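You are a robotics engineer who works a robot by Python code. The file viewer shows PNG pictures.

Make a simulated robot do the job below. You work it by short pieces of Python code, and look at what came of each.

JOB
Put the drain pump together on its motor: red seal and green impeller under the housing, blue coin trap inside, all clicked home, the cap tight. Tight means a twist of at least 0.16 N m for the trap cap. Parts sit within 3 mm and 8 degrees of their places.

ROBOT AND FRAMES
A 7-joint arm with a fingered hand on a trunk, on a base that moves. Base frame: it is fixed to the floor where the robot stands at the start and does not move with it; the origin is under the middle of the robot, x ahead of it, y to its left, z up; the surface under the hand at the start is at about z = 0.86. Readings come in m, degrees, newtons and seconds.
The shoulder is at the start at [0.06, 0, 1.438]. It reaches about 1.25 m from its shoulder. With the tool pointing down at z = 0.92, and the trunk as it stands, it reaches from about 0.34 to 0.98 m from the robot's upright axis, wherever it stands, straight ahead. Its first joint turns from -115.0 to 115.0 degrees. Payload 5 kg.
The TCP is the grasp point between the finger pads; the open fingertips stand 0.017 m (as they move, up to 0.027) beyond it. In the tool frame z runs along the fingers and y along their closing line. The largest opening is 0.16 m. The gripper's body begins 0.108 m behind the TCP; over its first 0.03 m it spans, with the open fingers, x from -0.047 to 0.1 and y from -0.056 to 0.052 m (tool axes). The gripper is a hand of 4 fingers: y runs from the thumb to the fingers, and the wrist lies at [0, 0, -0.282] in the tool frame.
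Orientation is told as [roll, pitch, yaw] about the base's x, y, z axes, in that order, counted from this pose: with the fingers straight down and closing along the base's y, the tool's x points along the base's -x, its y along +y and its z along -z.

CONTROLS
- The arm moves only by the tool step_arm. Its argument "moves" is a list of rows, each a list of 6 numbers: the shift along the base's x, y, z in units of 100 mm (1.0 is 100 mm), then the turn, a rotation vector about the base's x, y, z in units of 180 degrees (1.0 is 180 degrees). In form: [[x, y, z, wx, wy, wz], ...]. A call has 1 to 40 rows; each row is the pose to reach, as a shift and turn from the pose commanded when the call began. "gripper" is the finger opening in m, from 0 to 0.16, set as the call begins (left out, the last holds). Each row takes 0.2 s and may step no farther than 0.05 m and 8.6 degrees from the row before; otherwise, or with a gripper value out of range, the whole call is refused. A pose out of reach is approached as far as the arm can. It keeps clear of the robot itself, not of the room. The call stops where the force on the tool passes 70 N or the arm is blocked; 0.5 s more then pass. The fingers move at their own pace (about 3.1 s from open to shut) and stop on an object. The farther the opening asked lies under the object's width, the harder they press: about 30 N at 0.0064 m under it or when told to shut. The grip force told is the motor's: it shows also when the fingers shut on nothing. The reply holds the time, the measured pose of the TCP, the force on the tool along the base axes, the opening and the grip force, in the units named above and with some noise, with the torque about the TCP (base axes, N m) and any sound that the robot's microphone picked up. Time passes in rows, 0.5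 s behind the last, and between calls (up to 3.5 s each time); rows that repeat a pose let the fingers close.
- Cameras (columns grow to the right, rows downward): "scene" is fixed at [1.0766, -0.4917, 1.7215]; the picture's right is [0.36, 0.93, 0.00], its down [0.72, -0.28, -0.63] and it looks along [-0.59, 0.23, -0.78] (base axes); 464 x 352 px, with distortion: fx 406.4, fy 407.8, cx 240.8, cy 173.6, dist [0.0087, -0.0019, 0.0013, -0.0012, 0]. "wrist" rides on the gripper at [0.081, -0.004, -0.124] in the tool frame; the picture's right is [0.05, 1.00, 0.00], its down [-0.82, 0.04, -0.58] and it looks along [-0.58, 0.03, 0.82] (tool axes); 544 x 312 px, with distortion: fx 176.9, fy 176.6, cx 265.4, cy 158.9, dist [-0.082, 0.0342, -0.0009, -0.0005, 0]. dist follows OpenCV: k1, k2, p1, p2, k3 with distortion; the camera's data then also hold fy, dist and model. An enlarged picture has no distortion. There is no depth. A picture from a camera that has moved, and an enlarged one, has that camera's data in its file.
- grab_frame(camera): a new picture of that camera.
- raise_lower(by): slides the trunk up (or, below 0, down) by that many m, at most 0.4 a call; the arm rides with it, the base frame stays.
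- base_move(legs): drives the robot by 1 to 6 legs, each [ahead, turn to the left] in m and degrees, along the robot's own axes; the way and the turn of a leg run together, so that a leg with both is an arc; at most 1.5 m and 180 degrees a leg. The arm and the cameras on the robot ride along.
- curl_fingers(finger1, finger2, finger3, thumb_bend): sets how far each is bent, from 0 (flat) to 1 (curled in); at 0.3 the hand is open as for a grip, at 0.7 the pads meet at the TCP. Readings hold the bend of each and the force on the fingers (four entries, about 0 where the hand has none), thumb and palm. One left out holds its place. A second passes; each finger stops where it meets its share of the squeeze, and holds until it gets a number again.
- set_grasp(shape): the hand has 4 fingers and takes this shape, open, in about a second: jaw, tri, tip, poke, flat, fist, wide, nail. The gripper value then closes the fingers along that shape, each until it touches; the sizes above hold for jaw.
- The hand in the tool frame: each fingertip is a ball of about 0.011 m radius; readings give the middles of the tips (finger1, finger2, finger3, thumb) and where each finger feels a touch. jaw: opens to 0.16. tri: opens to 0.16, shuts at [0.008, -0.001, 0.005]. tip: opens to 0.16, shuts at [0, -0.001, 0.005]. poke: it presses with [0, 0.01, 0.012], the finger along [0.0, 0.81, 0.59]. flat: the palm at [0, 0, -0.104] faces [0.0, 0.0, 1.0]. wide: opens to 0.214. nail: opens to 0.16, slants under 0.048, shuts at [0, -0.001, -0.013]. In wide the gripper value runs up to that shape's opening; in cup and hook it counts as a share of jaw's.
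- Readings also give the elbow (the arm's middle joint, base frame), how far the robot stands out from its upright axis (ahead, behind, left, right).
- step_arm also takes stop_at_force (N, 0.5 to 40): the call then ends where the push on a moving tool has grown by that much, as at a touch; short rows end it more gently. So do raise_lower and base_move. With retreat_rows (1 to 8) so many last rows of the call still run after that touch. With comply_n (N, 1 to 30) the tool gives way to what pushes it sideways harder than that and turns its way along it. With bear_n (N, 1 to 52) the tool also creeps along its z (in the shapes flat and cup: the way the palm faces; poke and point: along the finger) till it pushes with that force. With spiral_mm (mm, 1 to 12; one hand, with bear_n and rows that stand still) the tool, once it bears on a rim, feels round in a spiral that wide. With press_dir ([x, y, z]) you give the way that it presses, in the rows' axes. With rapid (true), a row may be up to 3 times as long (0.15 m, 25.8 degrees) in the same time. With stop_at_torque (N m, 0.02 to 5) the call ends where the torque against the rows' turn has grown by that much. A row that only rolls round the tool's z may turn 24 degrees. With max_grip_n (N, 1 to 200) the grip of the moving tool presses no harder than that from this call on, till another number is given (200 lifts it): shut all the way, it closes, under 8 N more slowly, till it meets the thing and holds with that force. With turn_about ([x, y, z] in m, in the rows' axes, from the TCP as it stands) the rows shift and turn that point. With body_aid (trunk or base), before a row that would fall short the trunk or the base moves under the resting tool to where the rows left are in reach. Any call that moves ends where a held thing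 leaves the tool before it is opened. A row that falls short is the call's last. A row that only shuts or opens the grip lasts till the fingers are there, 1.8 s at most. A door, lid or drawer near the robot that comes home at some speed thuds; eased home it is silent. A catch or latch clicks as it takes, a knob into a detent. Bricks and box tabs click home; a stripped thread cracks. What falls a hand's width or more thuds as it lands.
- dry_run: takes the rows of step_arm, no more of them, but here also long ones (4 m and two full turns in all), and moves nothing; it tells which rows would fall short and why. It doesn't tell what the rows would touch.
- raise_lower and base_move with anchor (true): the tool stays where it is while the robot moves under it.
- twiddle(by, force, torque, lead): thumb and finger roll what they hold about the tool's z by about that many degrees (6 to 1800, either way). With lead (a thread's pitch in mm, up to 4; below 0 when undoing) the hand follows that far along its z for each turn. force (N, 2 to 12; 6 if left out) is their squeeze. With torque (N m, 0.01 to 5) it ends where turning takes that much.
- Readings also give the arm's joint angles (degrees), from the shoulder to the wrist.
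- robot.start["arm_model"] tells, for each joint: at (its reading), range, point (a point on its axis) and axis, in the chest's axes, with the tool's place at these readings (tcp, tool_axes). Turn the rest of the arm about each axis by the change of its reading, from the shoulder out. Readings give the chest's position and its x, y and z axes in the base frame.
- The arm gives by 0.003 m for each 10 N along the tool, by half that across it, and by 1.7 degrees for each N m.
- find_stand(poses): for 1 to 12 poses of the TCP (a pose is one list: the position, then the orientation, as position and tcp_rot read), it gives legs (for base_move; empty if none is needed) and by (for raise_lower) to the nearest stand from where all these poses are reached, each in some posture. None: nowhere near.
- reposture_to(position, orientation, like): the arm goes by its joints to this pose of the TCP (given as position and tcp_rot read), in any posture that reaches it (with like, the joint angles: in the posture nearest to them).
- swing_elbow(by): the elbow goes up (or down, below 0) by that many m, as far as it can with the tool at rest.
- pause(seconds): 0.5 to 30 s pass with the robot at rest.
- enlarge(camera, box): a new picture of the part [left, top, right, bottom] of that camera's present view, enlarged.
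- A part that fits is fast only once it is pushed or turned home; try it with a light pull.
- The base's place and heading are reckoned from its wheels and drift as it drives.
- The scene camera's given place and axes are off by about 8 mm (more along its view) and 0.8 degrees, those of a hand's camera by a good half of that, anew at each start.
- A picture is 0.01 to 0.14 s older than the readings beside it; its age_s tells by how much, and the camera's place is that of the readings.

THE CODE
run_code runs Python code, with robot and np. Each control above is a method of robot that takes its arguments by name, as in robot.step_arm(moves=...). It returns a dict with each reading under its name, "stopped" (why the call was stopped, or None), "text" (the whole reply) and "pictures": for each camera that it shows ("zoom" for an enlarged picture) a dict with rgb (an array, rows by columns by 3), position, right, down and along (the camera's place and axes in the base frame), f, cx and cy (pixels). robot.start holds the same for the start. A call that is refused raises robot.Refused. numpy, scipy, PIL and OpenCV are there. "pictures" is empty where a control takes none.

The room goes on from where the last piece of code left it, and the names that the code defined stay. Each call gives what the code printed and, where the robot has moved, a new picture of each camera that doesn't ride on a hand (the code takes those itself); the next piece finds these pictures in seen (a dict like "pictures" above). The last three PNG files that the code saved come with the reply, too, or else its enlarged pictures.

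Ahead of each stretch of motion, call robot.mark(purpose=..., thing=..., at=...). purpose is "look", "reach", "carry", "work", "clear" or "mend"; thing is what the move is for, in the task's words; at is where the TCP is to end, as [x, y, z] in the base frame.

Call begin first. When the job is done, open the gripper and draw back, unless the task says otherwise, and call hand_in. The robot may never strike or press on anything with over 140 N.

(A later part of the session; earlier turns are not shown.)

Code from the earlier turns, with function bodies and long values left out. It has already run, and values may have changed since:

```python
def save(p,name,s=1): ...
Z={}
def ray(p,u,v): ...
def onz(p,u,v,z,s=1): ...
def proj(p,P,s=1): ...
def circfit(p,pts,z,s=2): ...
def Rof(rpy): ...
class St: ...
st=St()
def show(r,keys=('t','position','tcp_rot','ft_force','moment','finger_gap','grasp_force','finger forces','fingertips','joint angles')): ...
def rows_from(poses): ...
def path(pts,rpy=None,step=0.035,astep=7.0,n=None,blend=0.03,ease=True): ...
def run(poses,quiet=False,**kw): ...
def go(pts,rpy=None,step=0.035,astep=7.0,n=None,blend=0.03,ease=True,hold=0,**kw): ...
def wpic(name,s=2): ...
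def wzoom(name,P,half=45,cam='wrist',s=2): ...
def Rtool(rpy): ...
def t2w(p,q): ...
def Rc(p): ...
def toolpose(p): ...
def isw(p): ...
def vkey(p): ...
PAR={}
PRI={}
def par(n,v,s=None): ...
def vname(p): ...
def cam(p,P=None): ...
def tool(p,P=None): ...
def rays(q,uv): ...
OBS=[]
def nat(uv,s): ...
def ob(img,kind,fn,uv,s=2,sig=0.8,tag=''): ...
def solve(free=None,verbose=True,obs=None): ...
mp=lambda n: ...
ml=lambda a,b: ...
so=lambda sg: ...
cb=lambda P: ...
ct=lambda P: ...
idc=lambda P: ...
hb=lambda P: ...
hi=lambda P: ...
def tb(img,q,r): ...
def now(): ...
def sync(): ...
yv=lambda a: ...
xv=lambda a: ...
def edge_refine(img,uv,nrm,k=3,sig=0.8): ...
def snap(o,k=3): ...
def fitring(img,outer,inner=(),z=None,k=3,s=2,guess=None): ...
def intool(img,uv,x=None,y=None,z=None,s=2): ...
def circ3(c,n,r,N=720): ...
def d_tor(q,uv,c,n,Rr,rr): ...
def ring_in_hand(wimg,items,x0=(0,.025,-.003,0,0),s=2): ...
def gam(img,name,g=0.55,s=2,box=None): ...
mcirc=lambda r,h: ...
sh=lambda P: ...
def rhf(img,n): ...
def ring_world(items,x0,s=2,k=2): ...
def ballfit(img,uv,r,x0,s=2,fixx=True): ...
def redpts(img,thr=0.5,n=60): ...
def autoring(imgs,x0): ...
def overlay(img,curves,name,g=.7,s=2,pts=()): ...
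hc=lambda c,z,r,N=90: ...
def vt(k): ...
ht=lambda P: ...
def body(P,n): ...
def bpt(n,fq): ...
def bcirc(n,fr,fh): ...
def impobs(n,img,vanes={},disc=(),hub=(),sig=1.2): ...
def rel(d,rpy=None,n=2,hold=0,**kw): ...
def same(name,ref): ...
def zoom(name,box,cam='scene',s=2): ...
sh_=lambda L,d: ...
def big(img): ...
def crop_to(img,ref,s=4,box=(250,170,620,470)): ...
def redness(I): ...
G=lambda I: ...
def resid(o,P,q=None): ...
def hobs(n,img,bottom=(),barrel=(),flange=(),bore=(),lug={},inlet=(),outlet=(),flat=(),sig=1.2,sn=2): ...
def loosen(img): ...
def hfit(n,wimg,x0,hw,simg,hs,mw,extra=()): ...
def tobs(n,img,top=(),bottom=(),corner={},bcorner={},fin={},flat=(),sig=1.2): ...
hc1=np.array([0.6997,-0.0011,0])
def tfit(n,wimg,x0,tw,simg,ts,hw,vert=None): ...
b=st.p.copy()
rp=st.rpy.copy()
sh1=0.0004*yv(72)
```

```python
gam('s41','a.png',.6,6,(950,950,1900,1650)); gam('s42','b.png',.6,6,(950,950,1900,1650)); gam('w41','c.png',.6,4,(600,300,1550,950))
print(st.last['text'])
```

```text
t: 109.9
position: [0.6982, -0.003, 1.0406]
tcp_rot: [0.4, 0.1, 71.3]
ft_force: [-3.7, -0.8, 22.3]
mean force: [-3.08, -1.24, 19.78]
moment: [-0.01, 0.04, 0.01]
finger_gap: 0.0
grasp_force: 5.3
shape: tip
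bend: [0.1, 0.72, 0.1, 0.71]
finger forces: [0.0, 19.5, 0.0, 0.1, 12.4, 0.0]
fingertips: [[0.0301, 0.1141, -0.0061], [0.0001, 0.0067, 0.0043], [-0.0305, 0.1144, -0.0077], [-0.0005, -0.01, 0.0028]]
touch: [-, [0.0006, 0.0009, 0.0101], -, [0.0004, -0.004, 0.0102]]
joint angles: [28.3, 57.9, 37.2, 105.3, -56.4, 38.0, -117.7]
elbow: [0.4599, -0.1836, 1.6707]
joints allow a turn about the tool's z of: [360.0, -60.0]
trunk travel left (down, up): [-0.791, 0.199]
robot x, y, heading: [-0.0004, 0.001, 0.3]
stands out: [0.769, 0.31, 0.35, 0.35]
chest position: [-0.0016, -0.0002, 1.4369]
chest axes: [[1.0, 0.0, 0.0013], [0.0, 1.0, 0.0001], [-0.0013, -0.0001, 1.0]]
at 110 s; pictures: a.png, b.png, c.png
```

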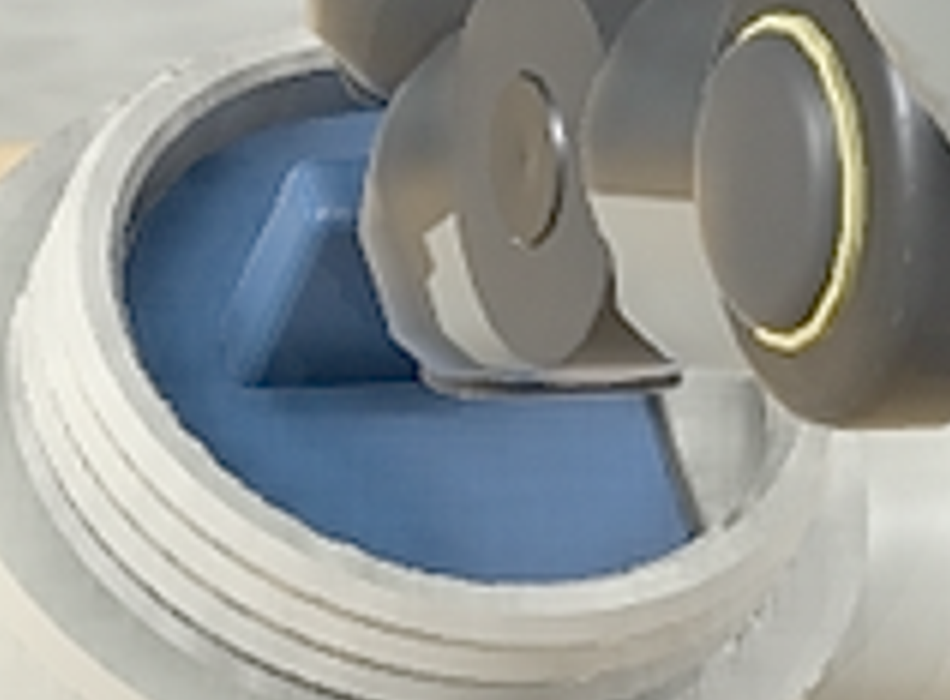

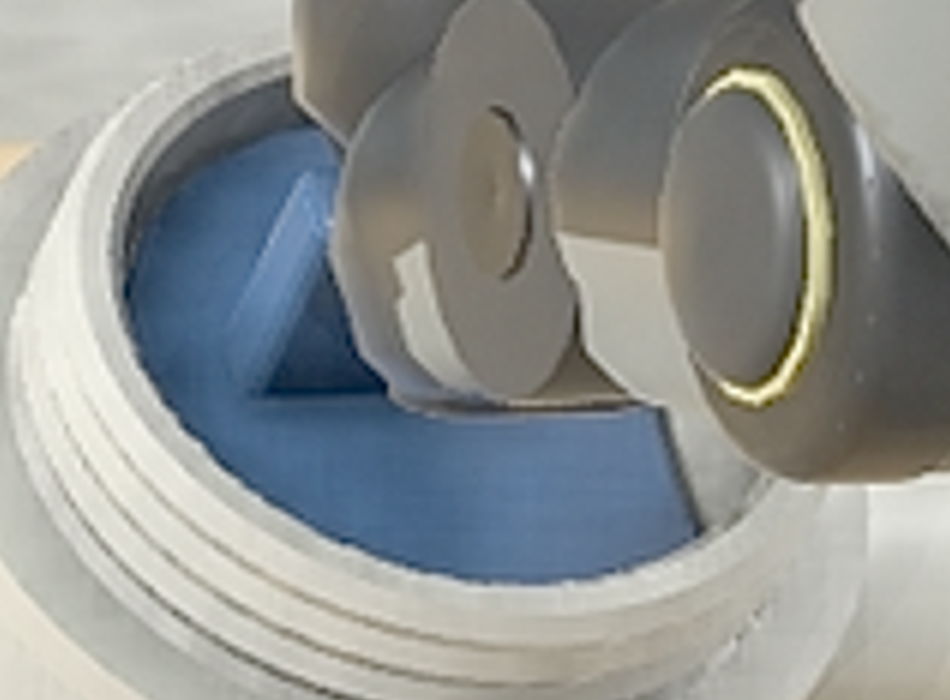

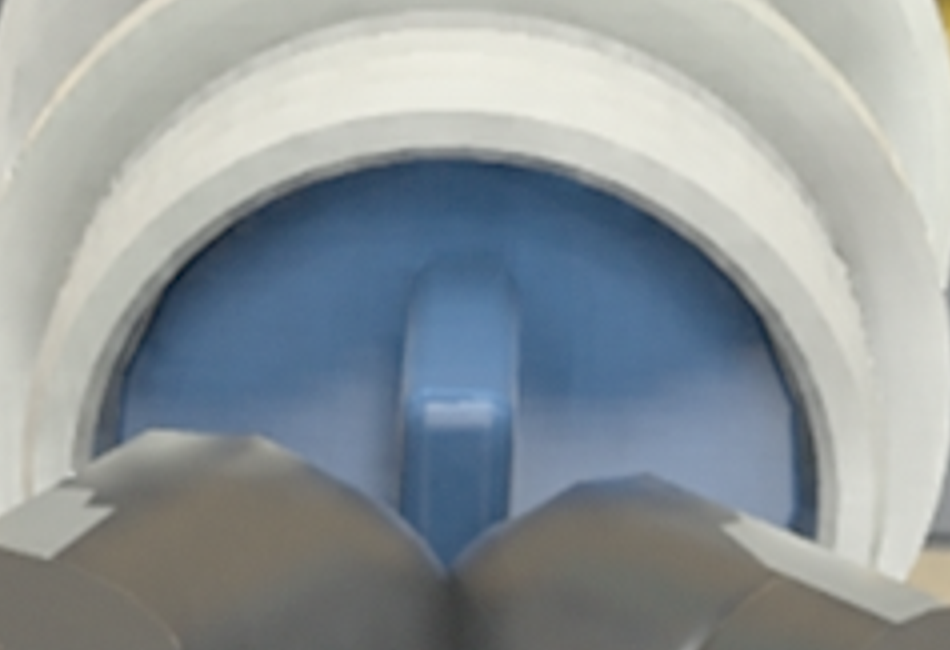

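```python
c6=lambda L:[((u+950+.5)/3-.5,(v+950+.5)/3-.5) for u,v in L]; c4=lambda L:[((u+600+.5)/2-.5,(v+300+.5)/2-.5) for u,v in L]
n0=len(OBS); par('T41',[.6999,-.001,.967,0,0,np.radians(72)],[.0007,.0007,.02,.005,.005,.05])
tobs('T41','w41',fin={-1:c4([(462,405)])[0]},top=c4([(800,410),(120,400),(765,345)]),sig=1.2)
tobs('T41','s41',fin={-1:c6([(315,190)])[0]},top=c6([(200,150),(300,118),(370,110),(150,205)]),flat=c6([(645,395),(692,530)]),sig=.7)
N=hobs('H1','w41',bore=[(525,229),(440,248),(620,250),(380,295),(680,305),(708,400)],flange=[(525,111),(400,142),(315,225),(282,345),(645,145),(735,225),(775,345)],barrel=[(400,28),(320,110),(291,225),(680,42),(755,125)],lug={(1,1):(826,163),(-1,1):(821,242)},sig=1.5)
v=loosen('w41'); solve(free=['T41',v],obs=OBS[n0:],verbose=False)
for o in N:
    if o['kind']!='pt': snap(o,1.5)
solve(free=['T41',v],obs=OBS[n0:]); print(PAR['T41'][:3]-PAR['H1'][:3],np.degrees(PAR['T41'][3:]))
print('trap top',PAR['T41'][2]+PAR['tr'][2]-PAR['H1'][2],'flat top',PAR['hf'][1],'floor',PAR['fl'][0])
```

```text
T41 [ 0.6997 -0.001   0.9684  0.0019 -0.0012  1.2588] +- [ 0.3  0.3  0.4  4.5  4.5 18.3]
v28 [-0.0003 -0.0008 -0.0005  0.0001  0.0002 -0.0002] +- [0.2 0.2 0.7 1.9 1.9 2. ]
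[-0.0002  0.      0.0384] [ 0.1071 -0.0681 72.1248]
trap top 0.07967032650793571 flat top 0.07896504069557045 floor 0.03741193669237765
at 110 s; pictures: none, as the robot has not moved
```

```python
r=run([(st.p+[-0.0008,0,0],st.rpy)]*5,bear_n=36,press_dir=[0,0,-1]); print(now())
same('w43','w33'); same('s43','s33');
```

```text
stopped: None | t 111.1 | position [0.6971, -0.0025, 1.0405] | tcp_rot [0.1, 0.1, 71.4] | ft_force [-3.5, -0.6, 35.5] | moment [-0.01, -0.02, 0.02] | finger_gap 0.0 | grasp_force 4.2 | finger forces [0.1, 23.1, 0.0, 0.1, 19.0, 0.0] | fingertips [[0.03, 0.1123, -0.0043], [0.0001, 0.0067, 0.0043], [-0.0305, 0.1144, -0.0077], [-0.0005, -0.01, 0.0028]] | joint angles [28.2, 57.9, 37.0, 105.5, -56.6, 37.6, -117.4]
    mean force [-3.27, -0.84, 33.93]
    touch [None, [-0.0003, 0.001, 0.0103], None, [-0.0005, -0.0048, 0.0117]]
    joints allow a turn about the tool's z of [360.0, -60.0]
(array([ 0.6988, -0.0043,  1.0392]), array([ 0.1565, -0.0097, 71.4101]))
at 111 s; pictures: scene, w43.png, s43.png
```

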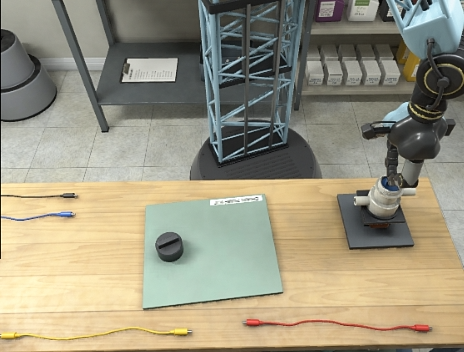

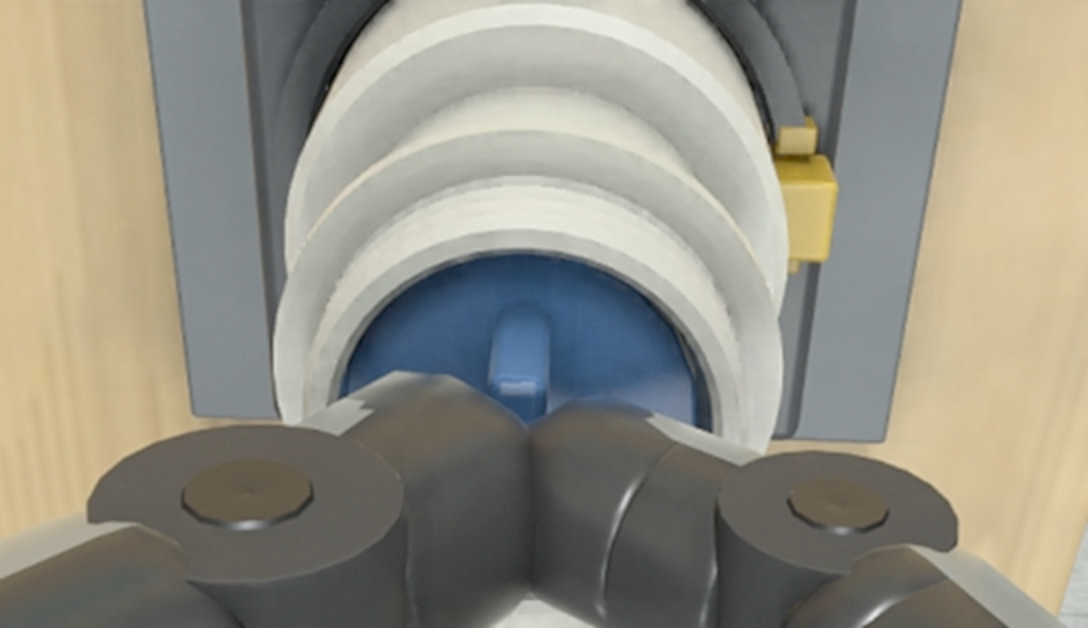

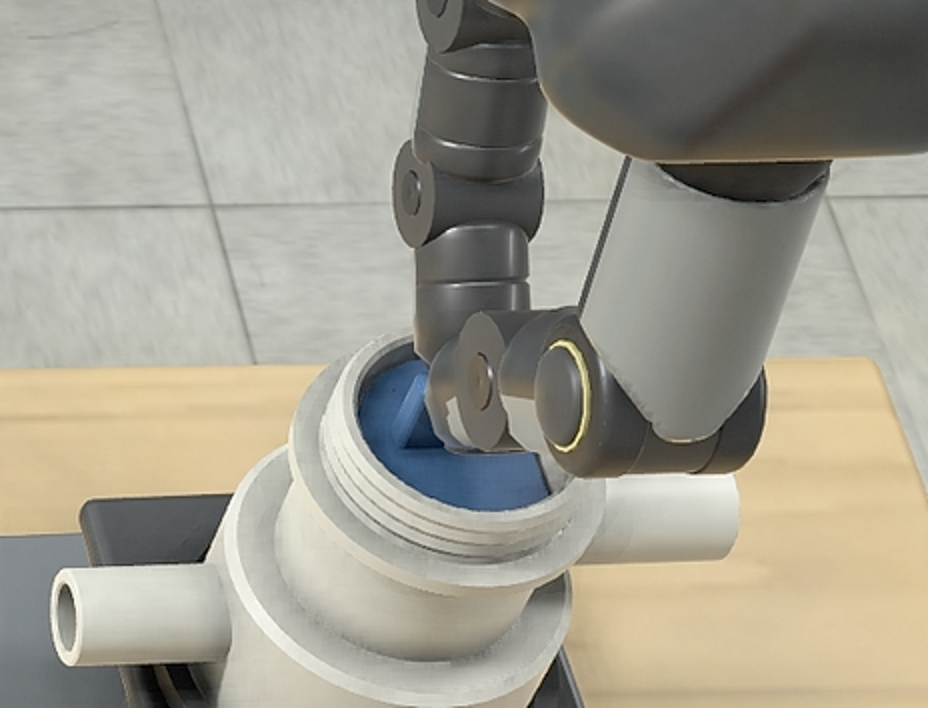

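```python
robot.mark(purpose='clear',thing='blue coin trap',at=[0.698,-0.004,1.075])
r=rel([0,0,0.016],n=2); print(now())
tp,e=now(); st.p=tp.copy(); st.rpy=np.array([0.,0,71.4]); 
cc=PAR['cap'][:2].copy(); yaw=35
robot.mark(purpose='reach',thing='trap cap',at=[float(cc[0]),float(cc[1]),0.895])
tg=np.r_[cc,0.95]
r=go([st.p+[0,-0.002,0.035],[0.61,-0.45,1.02],tg],[0,0,yaw],step=0.044,blend=0.04,hold=1,gripper=0.078); print(now(),tg)
wzoom('w44',np.r_[cc,0.89],60)
wzoom('s44',[0.588,-0.478,0.89],38,'scene')
zoom('s44m',[348,160,425,218])
gam('w44','w44.png',.6); gam('s44','s44.png',.6); gam('s44m','s44m.png',.8)
```

```text
stopped: None | t 111.9 | position [0.6972, -0.0023, 1.0423] | tcp_rot [0.6, 0.1, 71.4] | ft_force [-0.9, 0.6, 2.5] | moment [0.0, 0.01, 0.03] | finger_gap 0.0 | grasp_force 4.4 | finger forces [0.0, 0.0, 0.1, 0.0, 0.0, 0.0] | fingertips [[0.03, 0.1123, -0.0043], [-0.0007, 0.0057, 0.0061], [-0.0305, 0.1144, -0.0077], [-0.0002, -0.0103, 0.0032]] | joint angles [28.4, 57.5, 37.3, 105.7, -56.0, 38.1, -117.8]
    joints allow a turn about the tool's z of [360.0, -60.0]
(array([ 0.6985, -0.0034,  1.0424]), array([ 0.6336,  0.0111, 71.4406]))
stopped: None | t 115.9 | position [0.6045, -0.4816, 0.9483] | tcp_rot [0.2, 0.0, 35.5] | ft_force [-0.7, -0.2, 1.3] | moment [-0.03, -0.02, 0.01] | finger_gap 0.0774 | grasp_force 0.0 | finger forces [0.1, 0.0, 0.0, 0.0, 0.0, 0.0] | fingertips [[0.0301, 0.123, -0.0119], [0.0003, 0.0491, 0.0059], [-0.0295, 0.1241, -0.0151], [-0.0004, -0.0509, 0.0035]] | joint angles [61.5, 69.0, 29.7, 87.0, -48.9, 37.8, -133.0]
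    joints allow a turn about the tool's z of [360.0, -50.0]
(array([ 0.6057, -0.4812,  0.9487]), array([ 0.2677, -0.1876, 35.4364])) [ 0.6057 -0.4816  0.95  ]
at 116 s; pictures: scene, w44.png, s44.png, s44m.png
```

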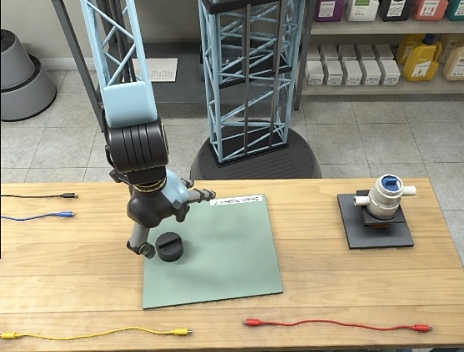

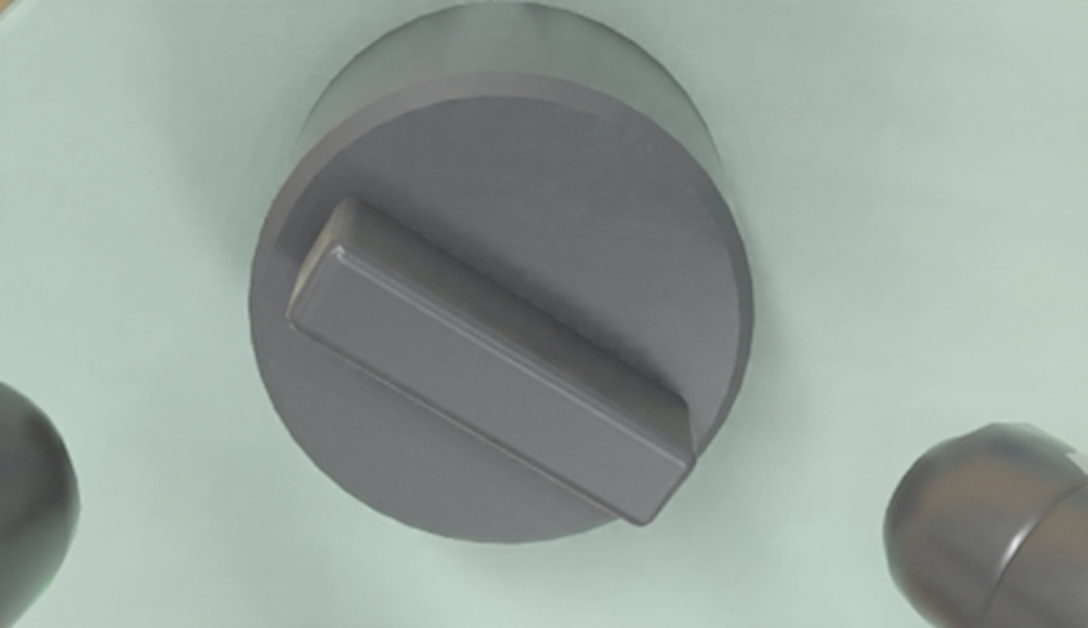

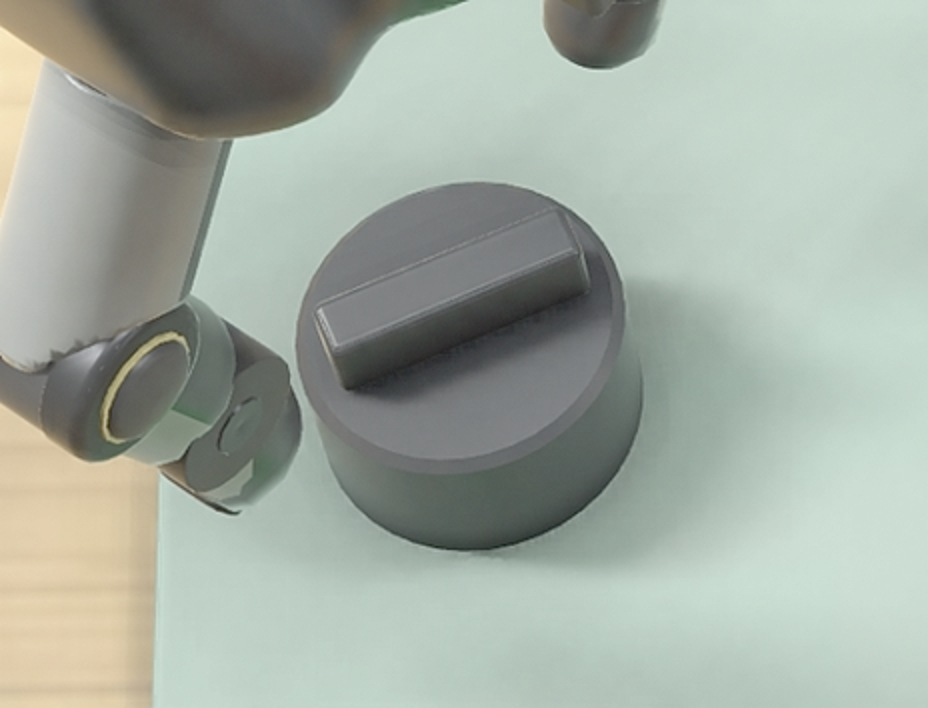

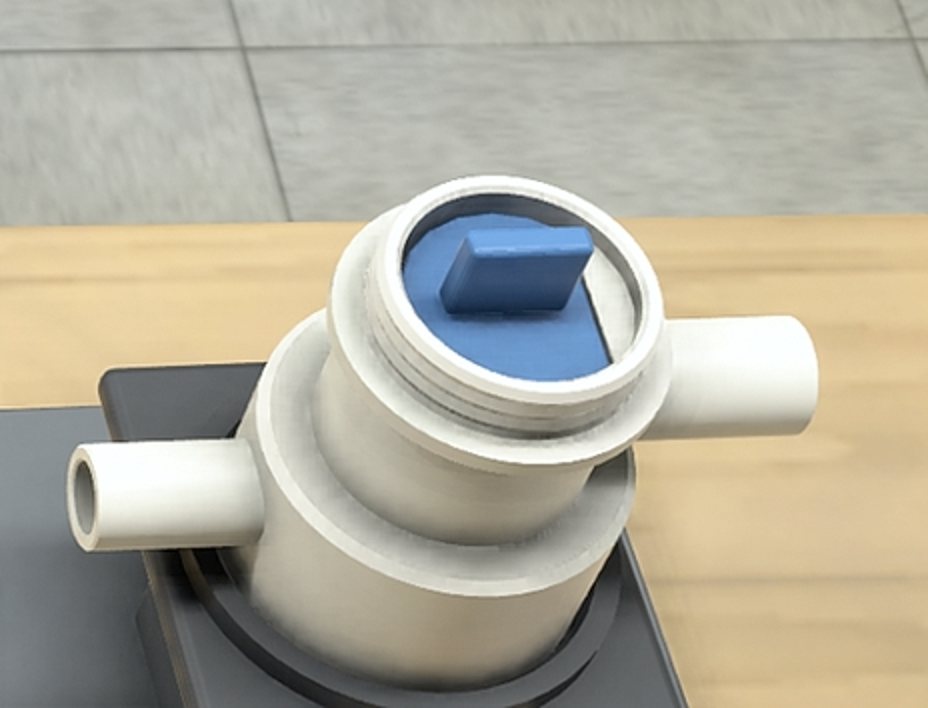

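```python
n0=len(OBS)
par('C0',[.6057,-.4816,.8702,0,0,np.radians(90)],[.01,.01,.0002,1e-4,1e-4,.3])
par('cp',[.030,.031,.028,.033,.024,.005,.045],[.002,.005,.002,.005,.005,.003,.01])  # r, h edge, r top, h top, bar half len, half width, bar h
def cobs(n,img,bottom=(),edge=(),top=(),bar={},sig=1.2):
    k0=len(OBS)
    if len(bottom): ob(img,'c3',bcirc(n,lambda P:P['cp'][0],lambda P:.0004),bottom,sig=sig,tag='cbot')
    if len(edge): ob(img,'c3',bcirc(n,lambda P:P['cp'][0],lambda P:P['cp'][1]),edge,sig=sig,tag='cedge')
    if len(top): ob(img,'c3',bcirc(n,lambda P:P['cp'][2],lambda P:P['cp'][3]),top,sig=sig,tag='ctop')
    for (sx,sy),uv in bar.items(): ob(img,'pt',bpt(n,lambda P,sx=sx,sy=sy:[sx*P['cp'][4],sy*P['cp'][5],P['cp'][6]]),uv,sig=sig*1.5,tag='bar')
    return OBS[k0:]
N=cobs('C0','w44',bottom=[(400,20),(500,1),(610,22),(690,105),(320,98)],edge=[(249,300),(290,175),(380,95),(500,70),(620,97),(715,180),(754,315)],top=[(500,96),(380,124),(620,124),(740,315),(500,543),(380,510)],bar={(-1,1):(340,254),(-1,-1):(295,318),(1,1):(688,463),(1,-1):(642,519)},sig=1.5)
N+=cobs('C0','s44',bottom=[(335,475),(390,529),(470,550),(560,526),(625,460),(643,395)],edge=[(296,345),(330,430),(450,474),(560,440),(626,310)],top=[(450,459),(560,420),(612,305),(470,183),(350,235)],bar={(-1,1):(320,310),(-1,-1):(336,346),(1,1):(556,211),(1,-1):(575,249)},sig=1)
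v=loosen('w44'); fr=['C0','cp',v]; solve(free=fr,obs=OBS[n0:],verbose=False)
for o in N:
    if o['kind']!='pt': snap(o,1.5)
PRI['C0']=(np.array([.6057,-.4816,.8702,0,0,np.radians(90)]),np.array([.0005,.0005,.0002,1e-4,1e-4,.3]))
solve(free=fr,obs=OBS[n0:]); tp,Rt=tool(Z['w44']); print(tp,np.degrees(PAR['C0'][5]))
st.p=tp.copy()
tg=np.r_[PAR['C0'][:2],0.895]+0.0005*yv(yaw)
r=go([tg],[-0.2,0.1,yaw],step=0.02,hold=1); print(now(),tg)
wzoom('w45',np.r_[cc,0.89],75); gam('w45','w45.png',.6)
wzoom('s45',[0.588,-0.478,0.89],38,'scene'); gam('s45','s45.png',.6)
```

```text
C0 [ 0.6057 -0.4816  0.8702 -0.      0.      1.6625] +- [0.3 0.1 0.2 0.1 0.1 9. ]
cp [0.0299 0.0302 0.0281 0.0332 0.0225 0.0044 0.0478] +- [0.1 0.6 0.1 0.6 0.2 0.2 0.6]
v29 [ 0.     -0.0011  0.0005  0.0001  0.0001  0.    ] +- [0.5 0.2 0.7 1.9 1.9 2. ]
[ 0.6058 -0.4823  0.9492] 95.25588863244228
stopped: None | t 117.1 | position [0.604, -0.4803, 0.8943] | tcp_rot [0.1, 0.4, 35.1] | ft_force [-0.3, 0.1, 1.5] | moment [-0.02, -0.03, 0.01] | finger_gap 0.0774 | grasp_force 0.2 | finger forces [0.0, 0.0, 0.0, 0.0, 0.0, 0.1] | fingertips [[0.0301, 0.123, -0.0119], [0.0003, 0.0491, 0.0059], [-0.0295, 0.1241, -0.0151], [-0.0004, -0.0509, 0.0035]] | joint angles [59.5, 73.6, 27.2, 84.1, -50.2, 35.3, -131.7]
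    joints allow a turn about the tool's z of [360.0, -50.0]
(array([ 0.605 , -0.481 ,  0.8936]), array([ 0.2003,  0.3031, 35.0336])) [ 0.6054 -0.4812  0.895 ]
at 117 s; pictures: scene, w45.png, s45.png
```

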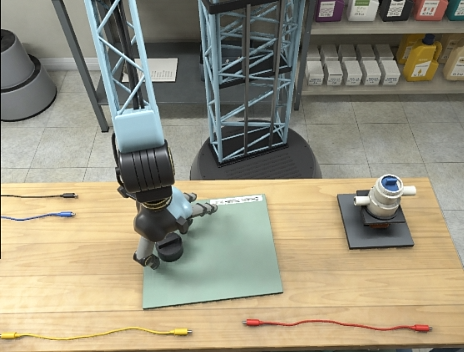

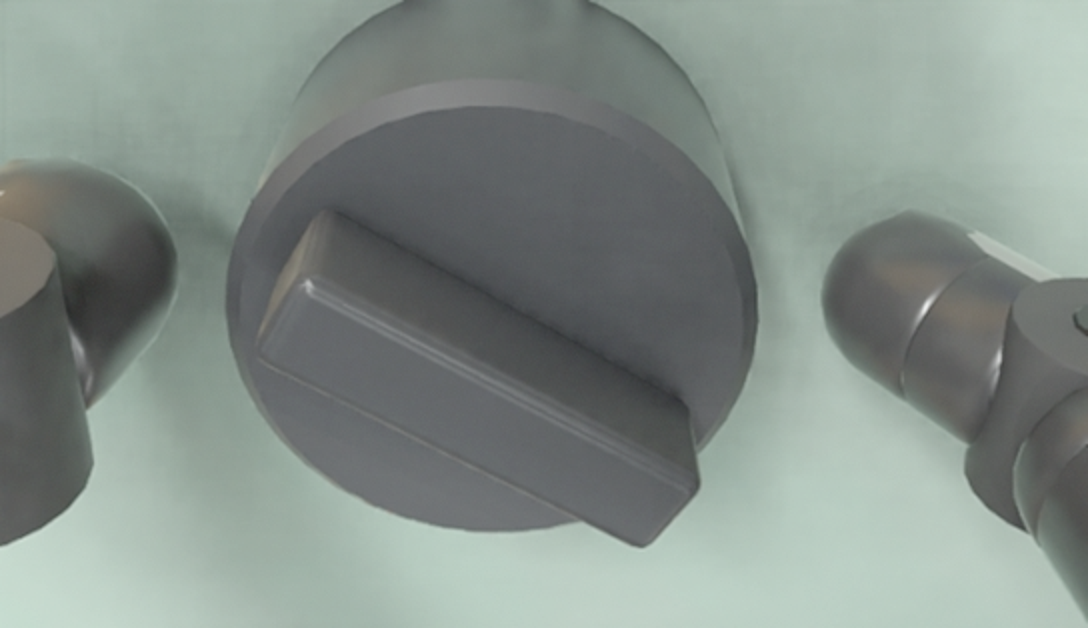

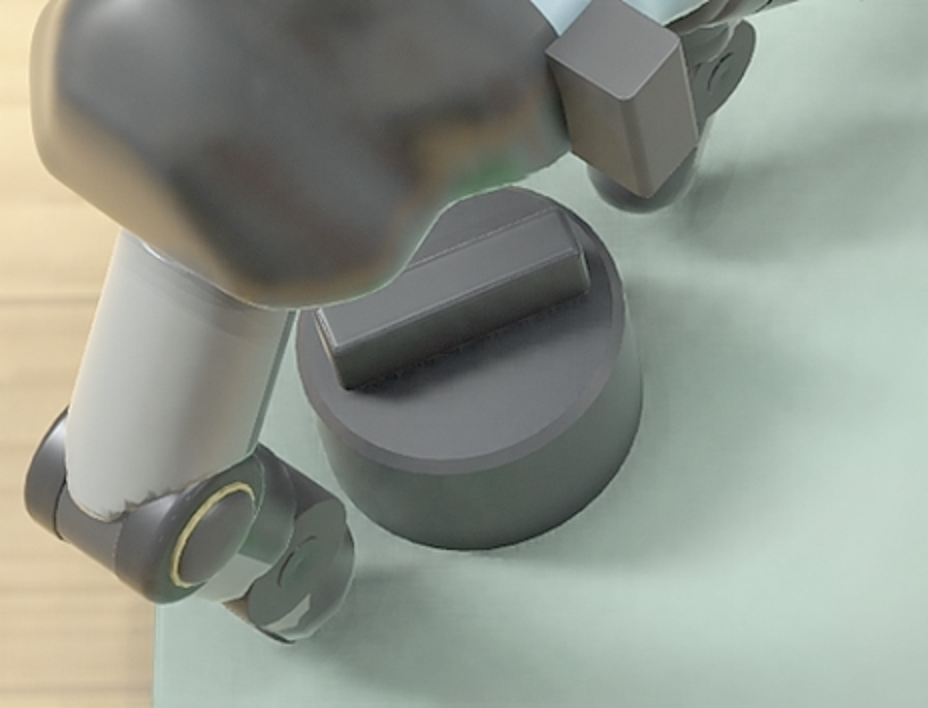

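```python
n0=len(OBS)
N=cobs('C0','w45',bottom=[(330,55),(385,12),(620,15),(685,72)],edge=[(226,310),(270,185),(370,102),(490,78),(620,108),(715,188),(759,320)],top=[(490,106),(370,134),(620,136),(743,315),(490,532),(360,497)],bar={(-1,1):(308,289),(-1,-1):(264,354),(1,1):(693,488),(1,-1):(643,541)},sig=1.5)
v=loosen('w45'); solve(free=[v],obs=OBS[n0:],verbose=False)
for o in N:
    if o['kind']!='pt': snap(o,1.5)
solve(free=[v],obs=OBS[n0:]); tp,Rt=tool(Z['w45']); off=Rt.T@(PAR['C0'][:3]+[0,0,.02]-tp); print(tp,off)
d=Rt@np.array([off[0],off[1]+0.0003,0])*0.7; print(d)
r=rel(d if np.linalg.norm(d)>0.0005 else [0,0,0],n=1,hold=3,gripper=0.04,max_grip_n=12); print(now())
wzoom('w46',np.r_[cc,0.885]-0.008*xv(yaw),75); gam('w46','w46.png',.6)
```

```text
v30 [-0.0003 -0.0002  0.0019  0.     -0.0004 -0.0001] +- [0.2 0.2 0.4 1.9 1.9 2. ]
[ 0.6047 -0.4812  0.8955] [-0.0006 -0.0009  0.0053]
[ 0.0006 -0.0001 -0.    ]
stopped: None | t 119.2 | position [0.6052, -0.4806, 0.894] | tcp_rot [0.1, 0.4, 35.1] | ft_force [-0.1, 0.3, 0.4] | moment [-0.04, 0.03, 0.04] | finger_gap 0.0554 | grasp_force 11.9 | finger forces [0.0, 10.8, 0.1, 0.0, 10.8, 0.1] | fingertips [[0.0302, 0.1043, 0.0002], [0.0005, 0.0368, 0.0071], [-0.0302, 0.0977, 0.0031], [-0.0006, -0.0405, 0.0041]] | joint angles [59.4, 73.7, 27.2, 83.9, -50.2, 35.4, -131.8]
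    mean force [-0.01, 0.06, -0.07]
    touch [None, [0.0008, 0.0297, 0.0057], None, [0.0016, -0.0303, 0.0041]]
    joints allow a turn about the tool's z of [360.0, -50.0]
(array([ 0.6049, -0.4815,  0.8936]), array([ 0.2432,  0.23  , 35.1118]))
at 119 s; pictures: scene, w46.png
```

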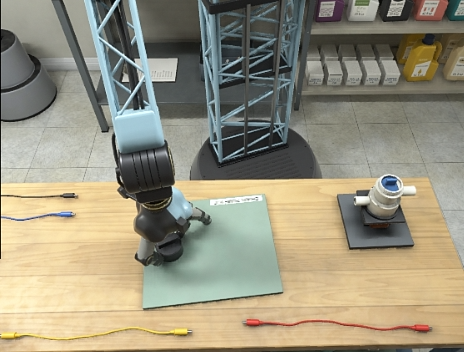

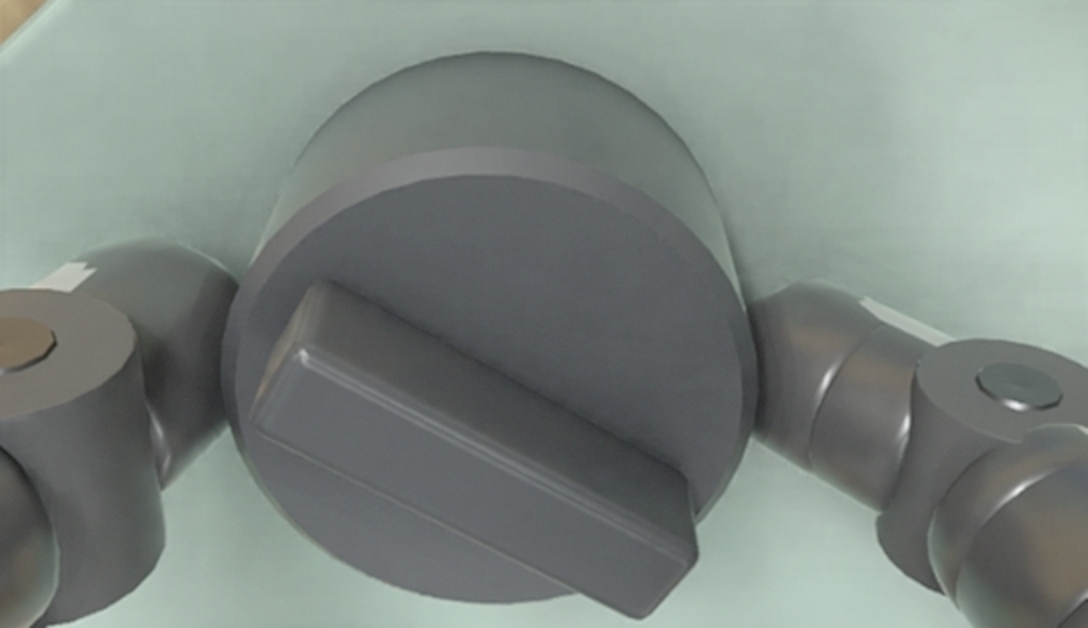

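```python
yaw=95
robot.mark(purpose='carry',thing='trap cap',at=[0.6997,-0.0011,1.034])
st.p=np.array([0.6050,-0.4814,0.895])
tg=np.array([0.6997,-0.0011,1.045])+0.0008*yv(yaw)
ps=path([[0.607,-0.48,1.0],[0.67,-0.16,1.10],tg+[0,0,0.05],tg],[-0.2,0.1,yaw],step=0.038,blend=0.04)
print(robot.dry_run(moves=rows_from(ps))['text'])
r=run(ps+[ps[-1]]); print(now(),tg)
wzoom('w47',hc1+[0,0,1.02]-0.015*xv(yaw),75)
wzoom('s47',[0.684,0.008,1.025],42,'scene')
gam('w47','w47.png',.65); gam('s47','s47.png',.65)
```

```text
every row is in reach
fingertips at the last pose, as now bent (base frame): [[0.597, -0.04, 1.045], [0.662, -0.004, 1.039], [0.599, 0.021, 1.042], [0.739, 0.003, 1.041]]
stopped: None | t 124.2 | position [0.7003, -0.0007, 1.0454] | tcp_rot [0.1, 0.2, 94.9] | ft_force [0.2, 0.7, -0.7] | moment [-0.01, 0.0, 0.01] | finger_gap 0.0557 | grasp_force 12.0 | finger forces [0.0, 10.6, 0.0, 0.0, 10.8, 0.1] | fingertips [[0.0298, 0.0962, 0.0038], [0.0005, 0.0368, 0.0071], [-0.0297, 0.0946, 0.0052], [-0.0006, -0.0405, 0.0041]] | joint angles [31.0, 59.4, 41.4, 105.7, -61.0, 40.8, -137.8]
    touch [None, [0.0016, 0.0305, 0.0055], None, [0.001, -0.0301, 0.004]]
    joints allow a turn about the tool's z of [360.0, -40.0]
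(array([ 0.6999, -0.0017,  1.0435]), array([ 0.2696,  0.0467, 94.9138])) [ 0.6989 -0.0012  1.045 ]
at 124 s; pictures: scene, w47.png, s47.png
```

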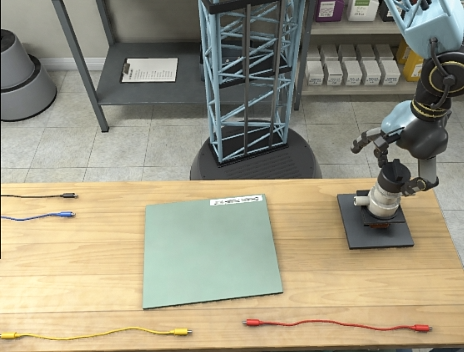

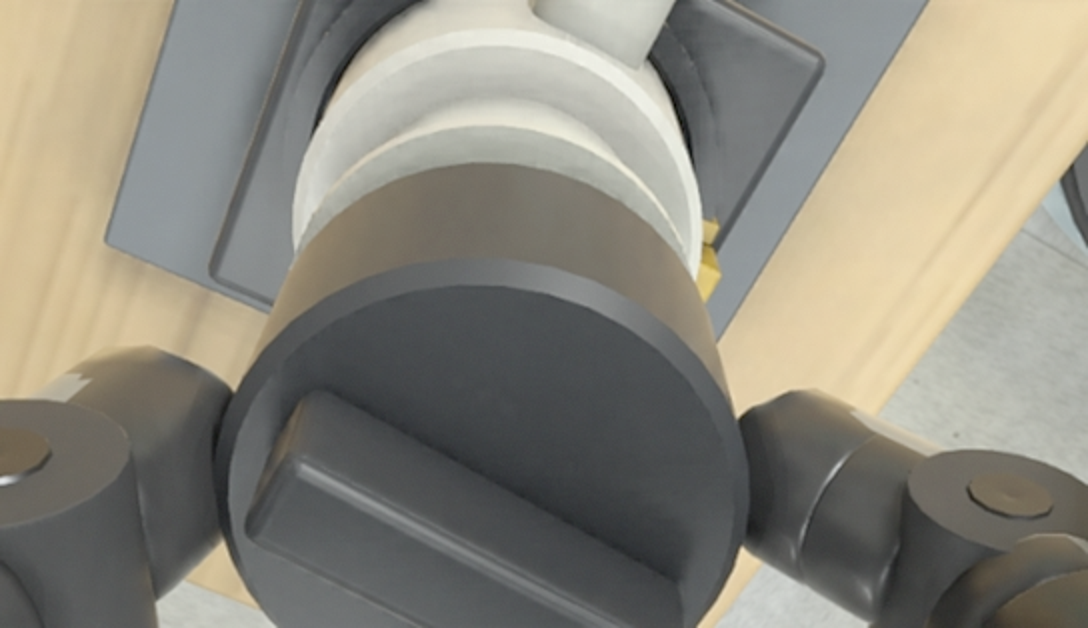

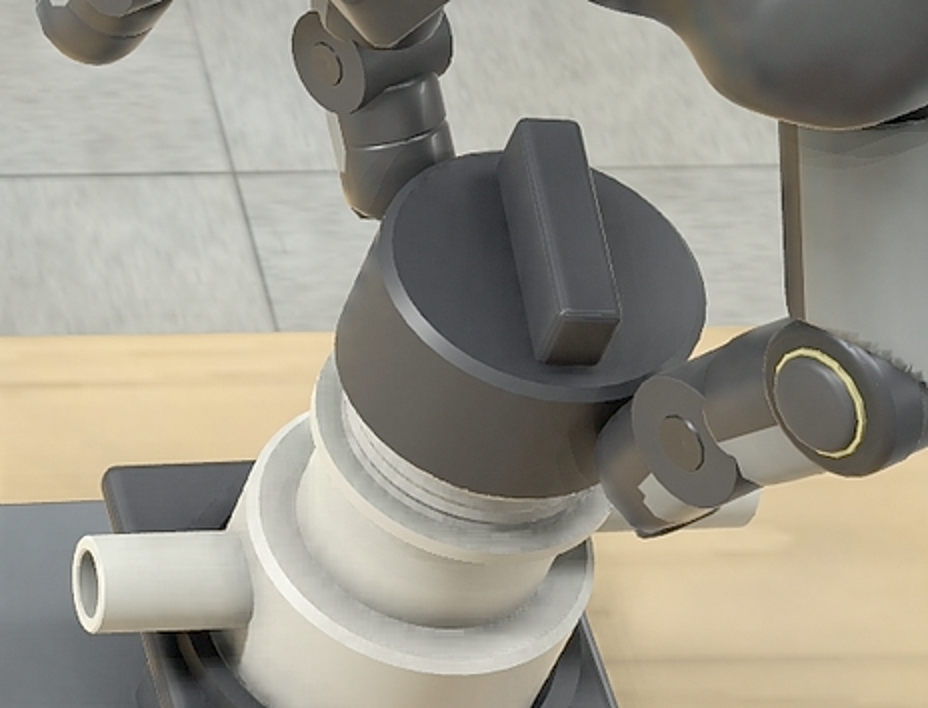

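```python
def cfit(n,wimg,x0,cw,simg,cs,hw):
    n0=len(OBS); par(n,x0,[.02,.02,.02,.1,.1,.3]); N=[]
    N+=cobs(n,wimg,sig=1.5,**cw); N+=cobs(n,simg,sig=1,**cs); N+=hobs('H1',wimg,sig=1.5,**hw)
    v=loosen(wimg); fr=[n,v]
    solve(free=fr,obs=OBS[n0:],verbose=False)
    for o in N:
        if o['kind']!='pt': snap(o,1.5)
    solve(free=fr,obs=OBS[n0:])
    c,R=body(PAR,n); tp,Rt=tool(Z[wimg]); print('bottom offset',c-PAR['H1'][:3],'axis',R[:,2],'yaw',np.degrees(PAR[n][5]),'tcp',tp,'in tool',Rt.T@(c-tp))
cfit('C47','w47',[.70,-.001,1.02,0,0,np.radians(155)],
 dict(bottom=[(490,162),(380,187),(310,243),(600,187),(675,255)],edge=[(480,257),(360,287),(260,365),(217,485),(610,290),(705,370),(750,495)],top=[(480,285),(360,316),(610,316),(733,490),(232,485)],bar={(-1,1):(300,464),(-1,-1):(254,530)}),
 's47',dict(bottom=[(335,340),(360,412),(440,472),(520,497),(590,489)],edge=[(380,250),(410,325),(490,382),(580,402)],top=[(393,245),(420,310),(490,365),(580,385),(706,305),(660,210),(440,163)],bar={(1,-1):(572,121),(1,1):(527,121),(-1,1):(568,313),(-1,-1):(614,314)}),
 dict(flange=[(490,125),(390,147),(325,200),(590,148),(665,215)],barrel=[(490,29),(390,57),(320,125),(293,215),(600,57),(675,135),(702,235)]))
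```

```text
C47 [ 0.6993 -0.0016  1.0191 -0.0025  0.0072  2.7064] +- [ 0.3  0.3  0.4  5.9  6.6 10.5]
v31 [-0.0008  0.0002  0.0007  0.0004  0.      0.0001] +- [0.2 0.2 0.6 1.8 1.8 2. ]
bottom offset [-0.0007 -0.0006  0.0891] axis [0.0072 0.0025 1.    ] yaw 155.06545467104786 tcp [ 0.6991 -0.0015  1.0442] in tool [ 0.0001 -0.0002  0.0251]
at 124 s; pictures: none, as the robot has not moved
```

```python
robot.mark(purpose='work',thing='trap cap',at=[0.6997,-0.0011,1.028])
b=st.p+[0.0004,0.0004,0]; rp=np.array([-0.5,0.1,95.])
r=run([(b+[0,0,-z],rp) for z in (.002,.004,.006,.008,.010,.012,.014,.016,.018)],stop_at_force=4); print(now())
same('w48','w47'); same('s48','s47');
```

```text
stopped: stopped in row 8: the force on the tool changed by as much as was asked; the commanded pose now lies on the row's line, as far along as the tool got | t 126.2 | position [0.7002, 0.0006, 1.0341] | tcp_rot [-0.2, 0.3, 95.4] | ft_force [0.3, 2.4, -0.1] | moment [0.01, 0.0, 0.02] | finger_gap 0.0557 | grasp_force 11.6 | finger forces [0.0, 10.8, 0.0, 0.1, 11.4, 0.1] | fingertips [[0.0298, 0.0962, 0.0038], [0.0005, 0.0368, 0.0071], [-0.0297, 0.0946, 0.0052], [-0.0006, -0.0405, 0.0041]] | joint angles [30.3, 59.9, 40.4, 105.8, -62.3, 39.6, -137.1]
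    touch [None, [0.0011, 0.0295, 0.0051], None, [0.0009, -0.03, 0.004]]
    joints allow a turn about the tool's z of [360.0, -40.0]
    stopped in row 8 the force on the tool changed by as much as was asked; the commanded pose now lies on the row's line, as far along as the tool got
(array([ 0.6996, -0.0005,  1.0332]), array([-0.2178,  0.3679, 95.4036]))
at 126 s; pictures: scene, w48.png, s48.png
```

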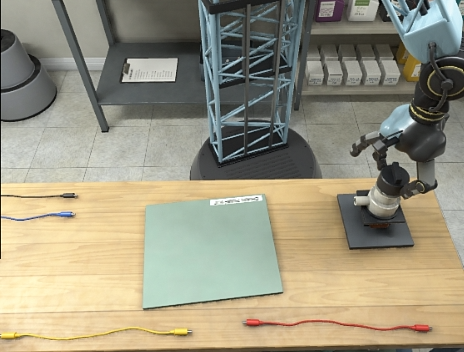

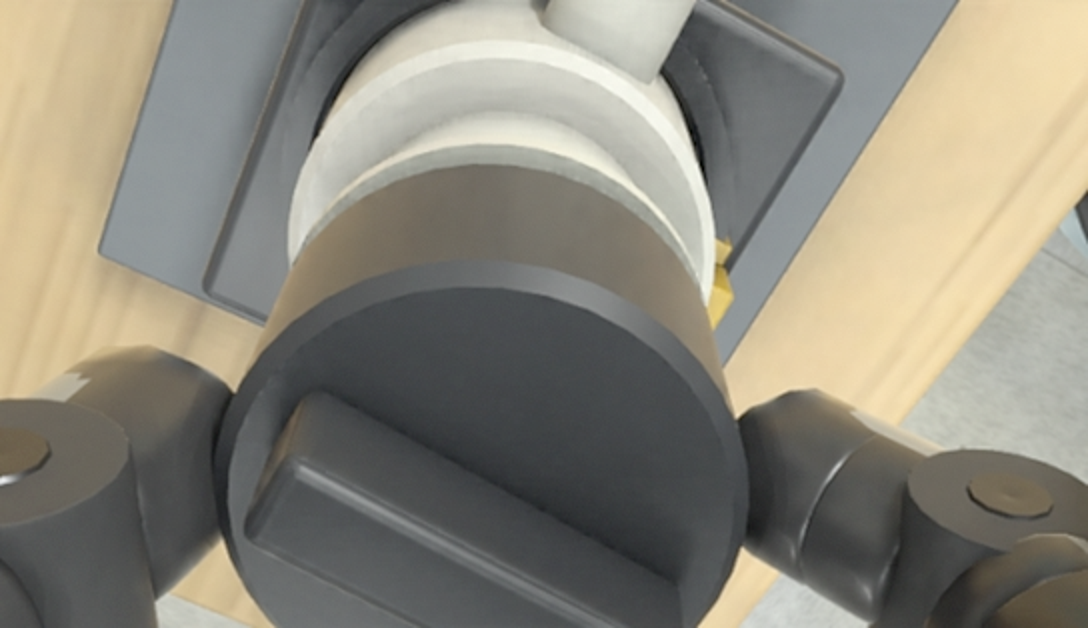

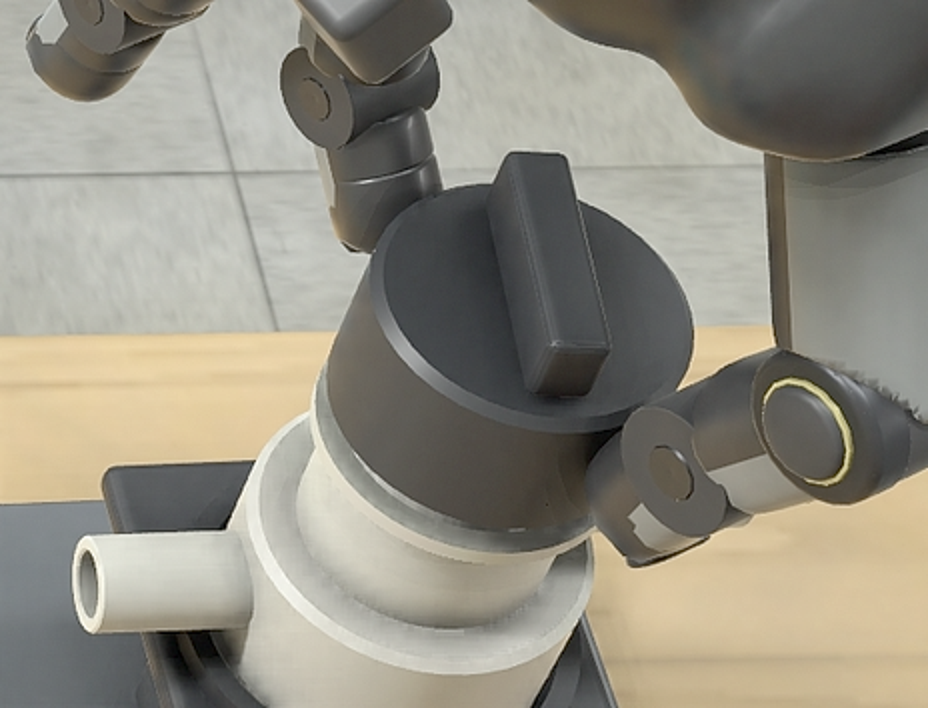

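```python
def turn(angles,d=(0,0,0),**kw):
    b=st.p+np.array(d); rp=st.rpy.copy()
    return run([(b,rp-[0,0,a]) for a in angles],**kw)
A=[2,6]+list(np.arange(14,207,8))
r=turn(A,d=(0,0.0003,0),bear_n=4,press_dir=[0,0,-1],stop_at_torque=0.14); print(now(),st.rpy)
wzoom('w49',st.p+[0,0,-0.02],80); gam('w49','w49.png',.65); same('s49','s47');
```

```text
stopped: None | t 132.1 | position [0.6995, -0.0018, 1.0334] | tcp_rot [-0.1, 0.3, -111.1] | ft_force [0.7, -2.1, 3.3] | moment [0.04, -0.02, 0.03] | finger_gap 0.0553 | grasp_force 12.1 | finger forces [0.0, 11.8, 0.0, 0.0, 11.3, 0.0] | fingertips [[0.0298, 0.0962, 0.0038], [-0.0006, 0.0375, 0.006], [-0.0297, 0.0946, 0.0052], [-0.0006, -0.0405, 0.0041]] | joint angles [-1.2, 50.8, -1.8, 105.4, 4.2, 23.8, 17.3]
    touch [None, [0.0011, 0.0304, 0.0057], None, [0.0003, -0.0297, 0.0041]]
    joints allow a turn about the tool's z of [200.0, -240.0]
(array([ 0.7001, -0.0002,  1.031 ]), array([   0.0033,    0.1914, -111.115 ])) [  -0.5    0.1 -111. ]
at 132 s; pictures: scene, w49.png, s49.png
```

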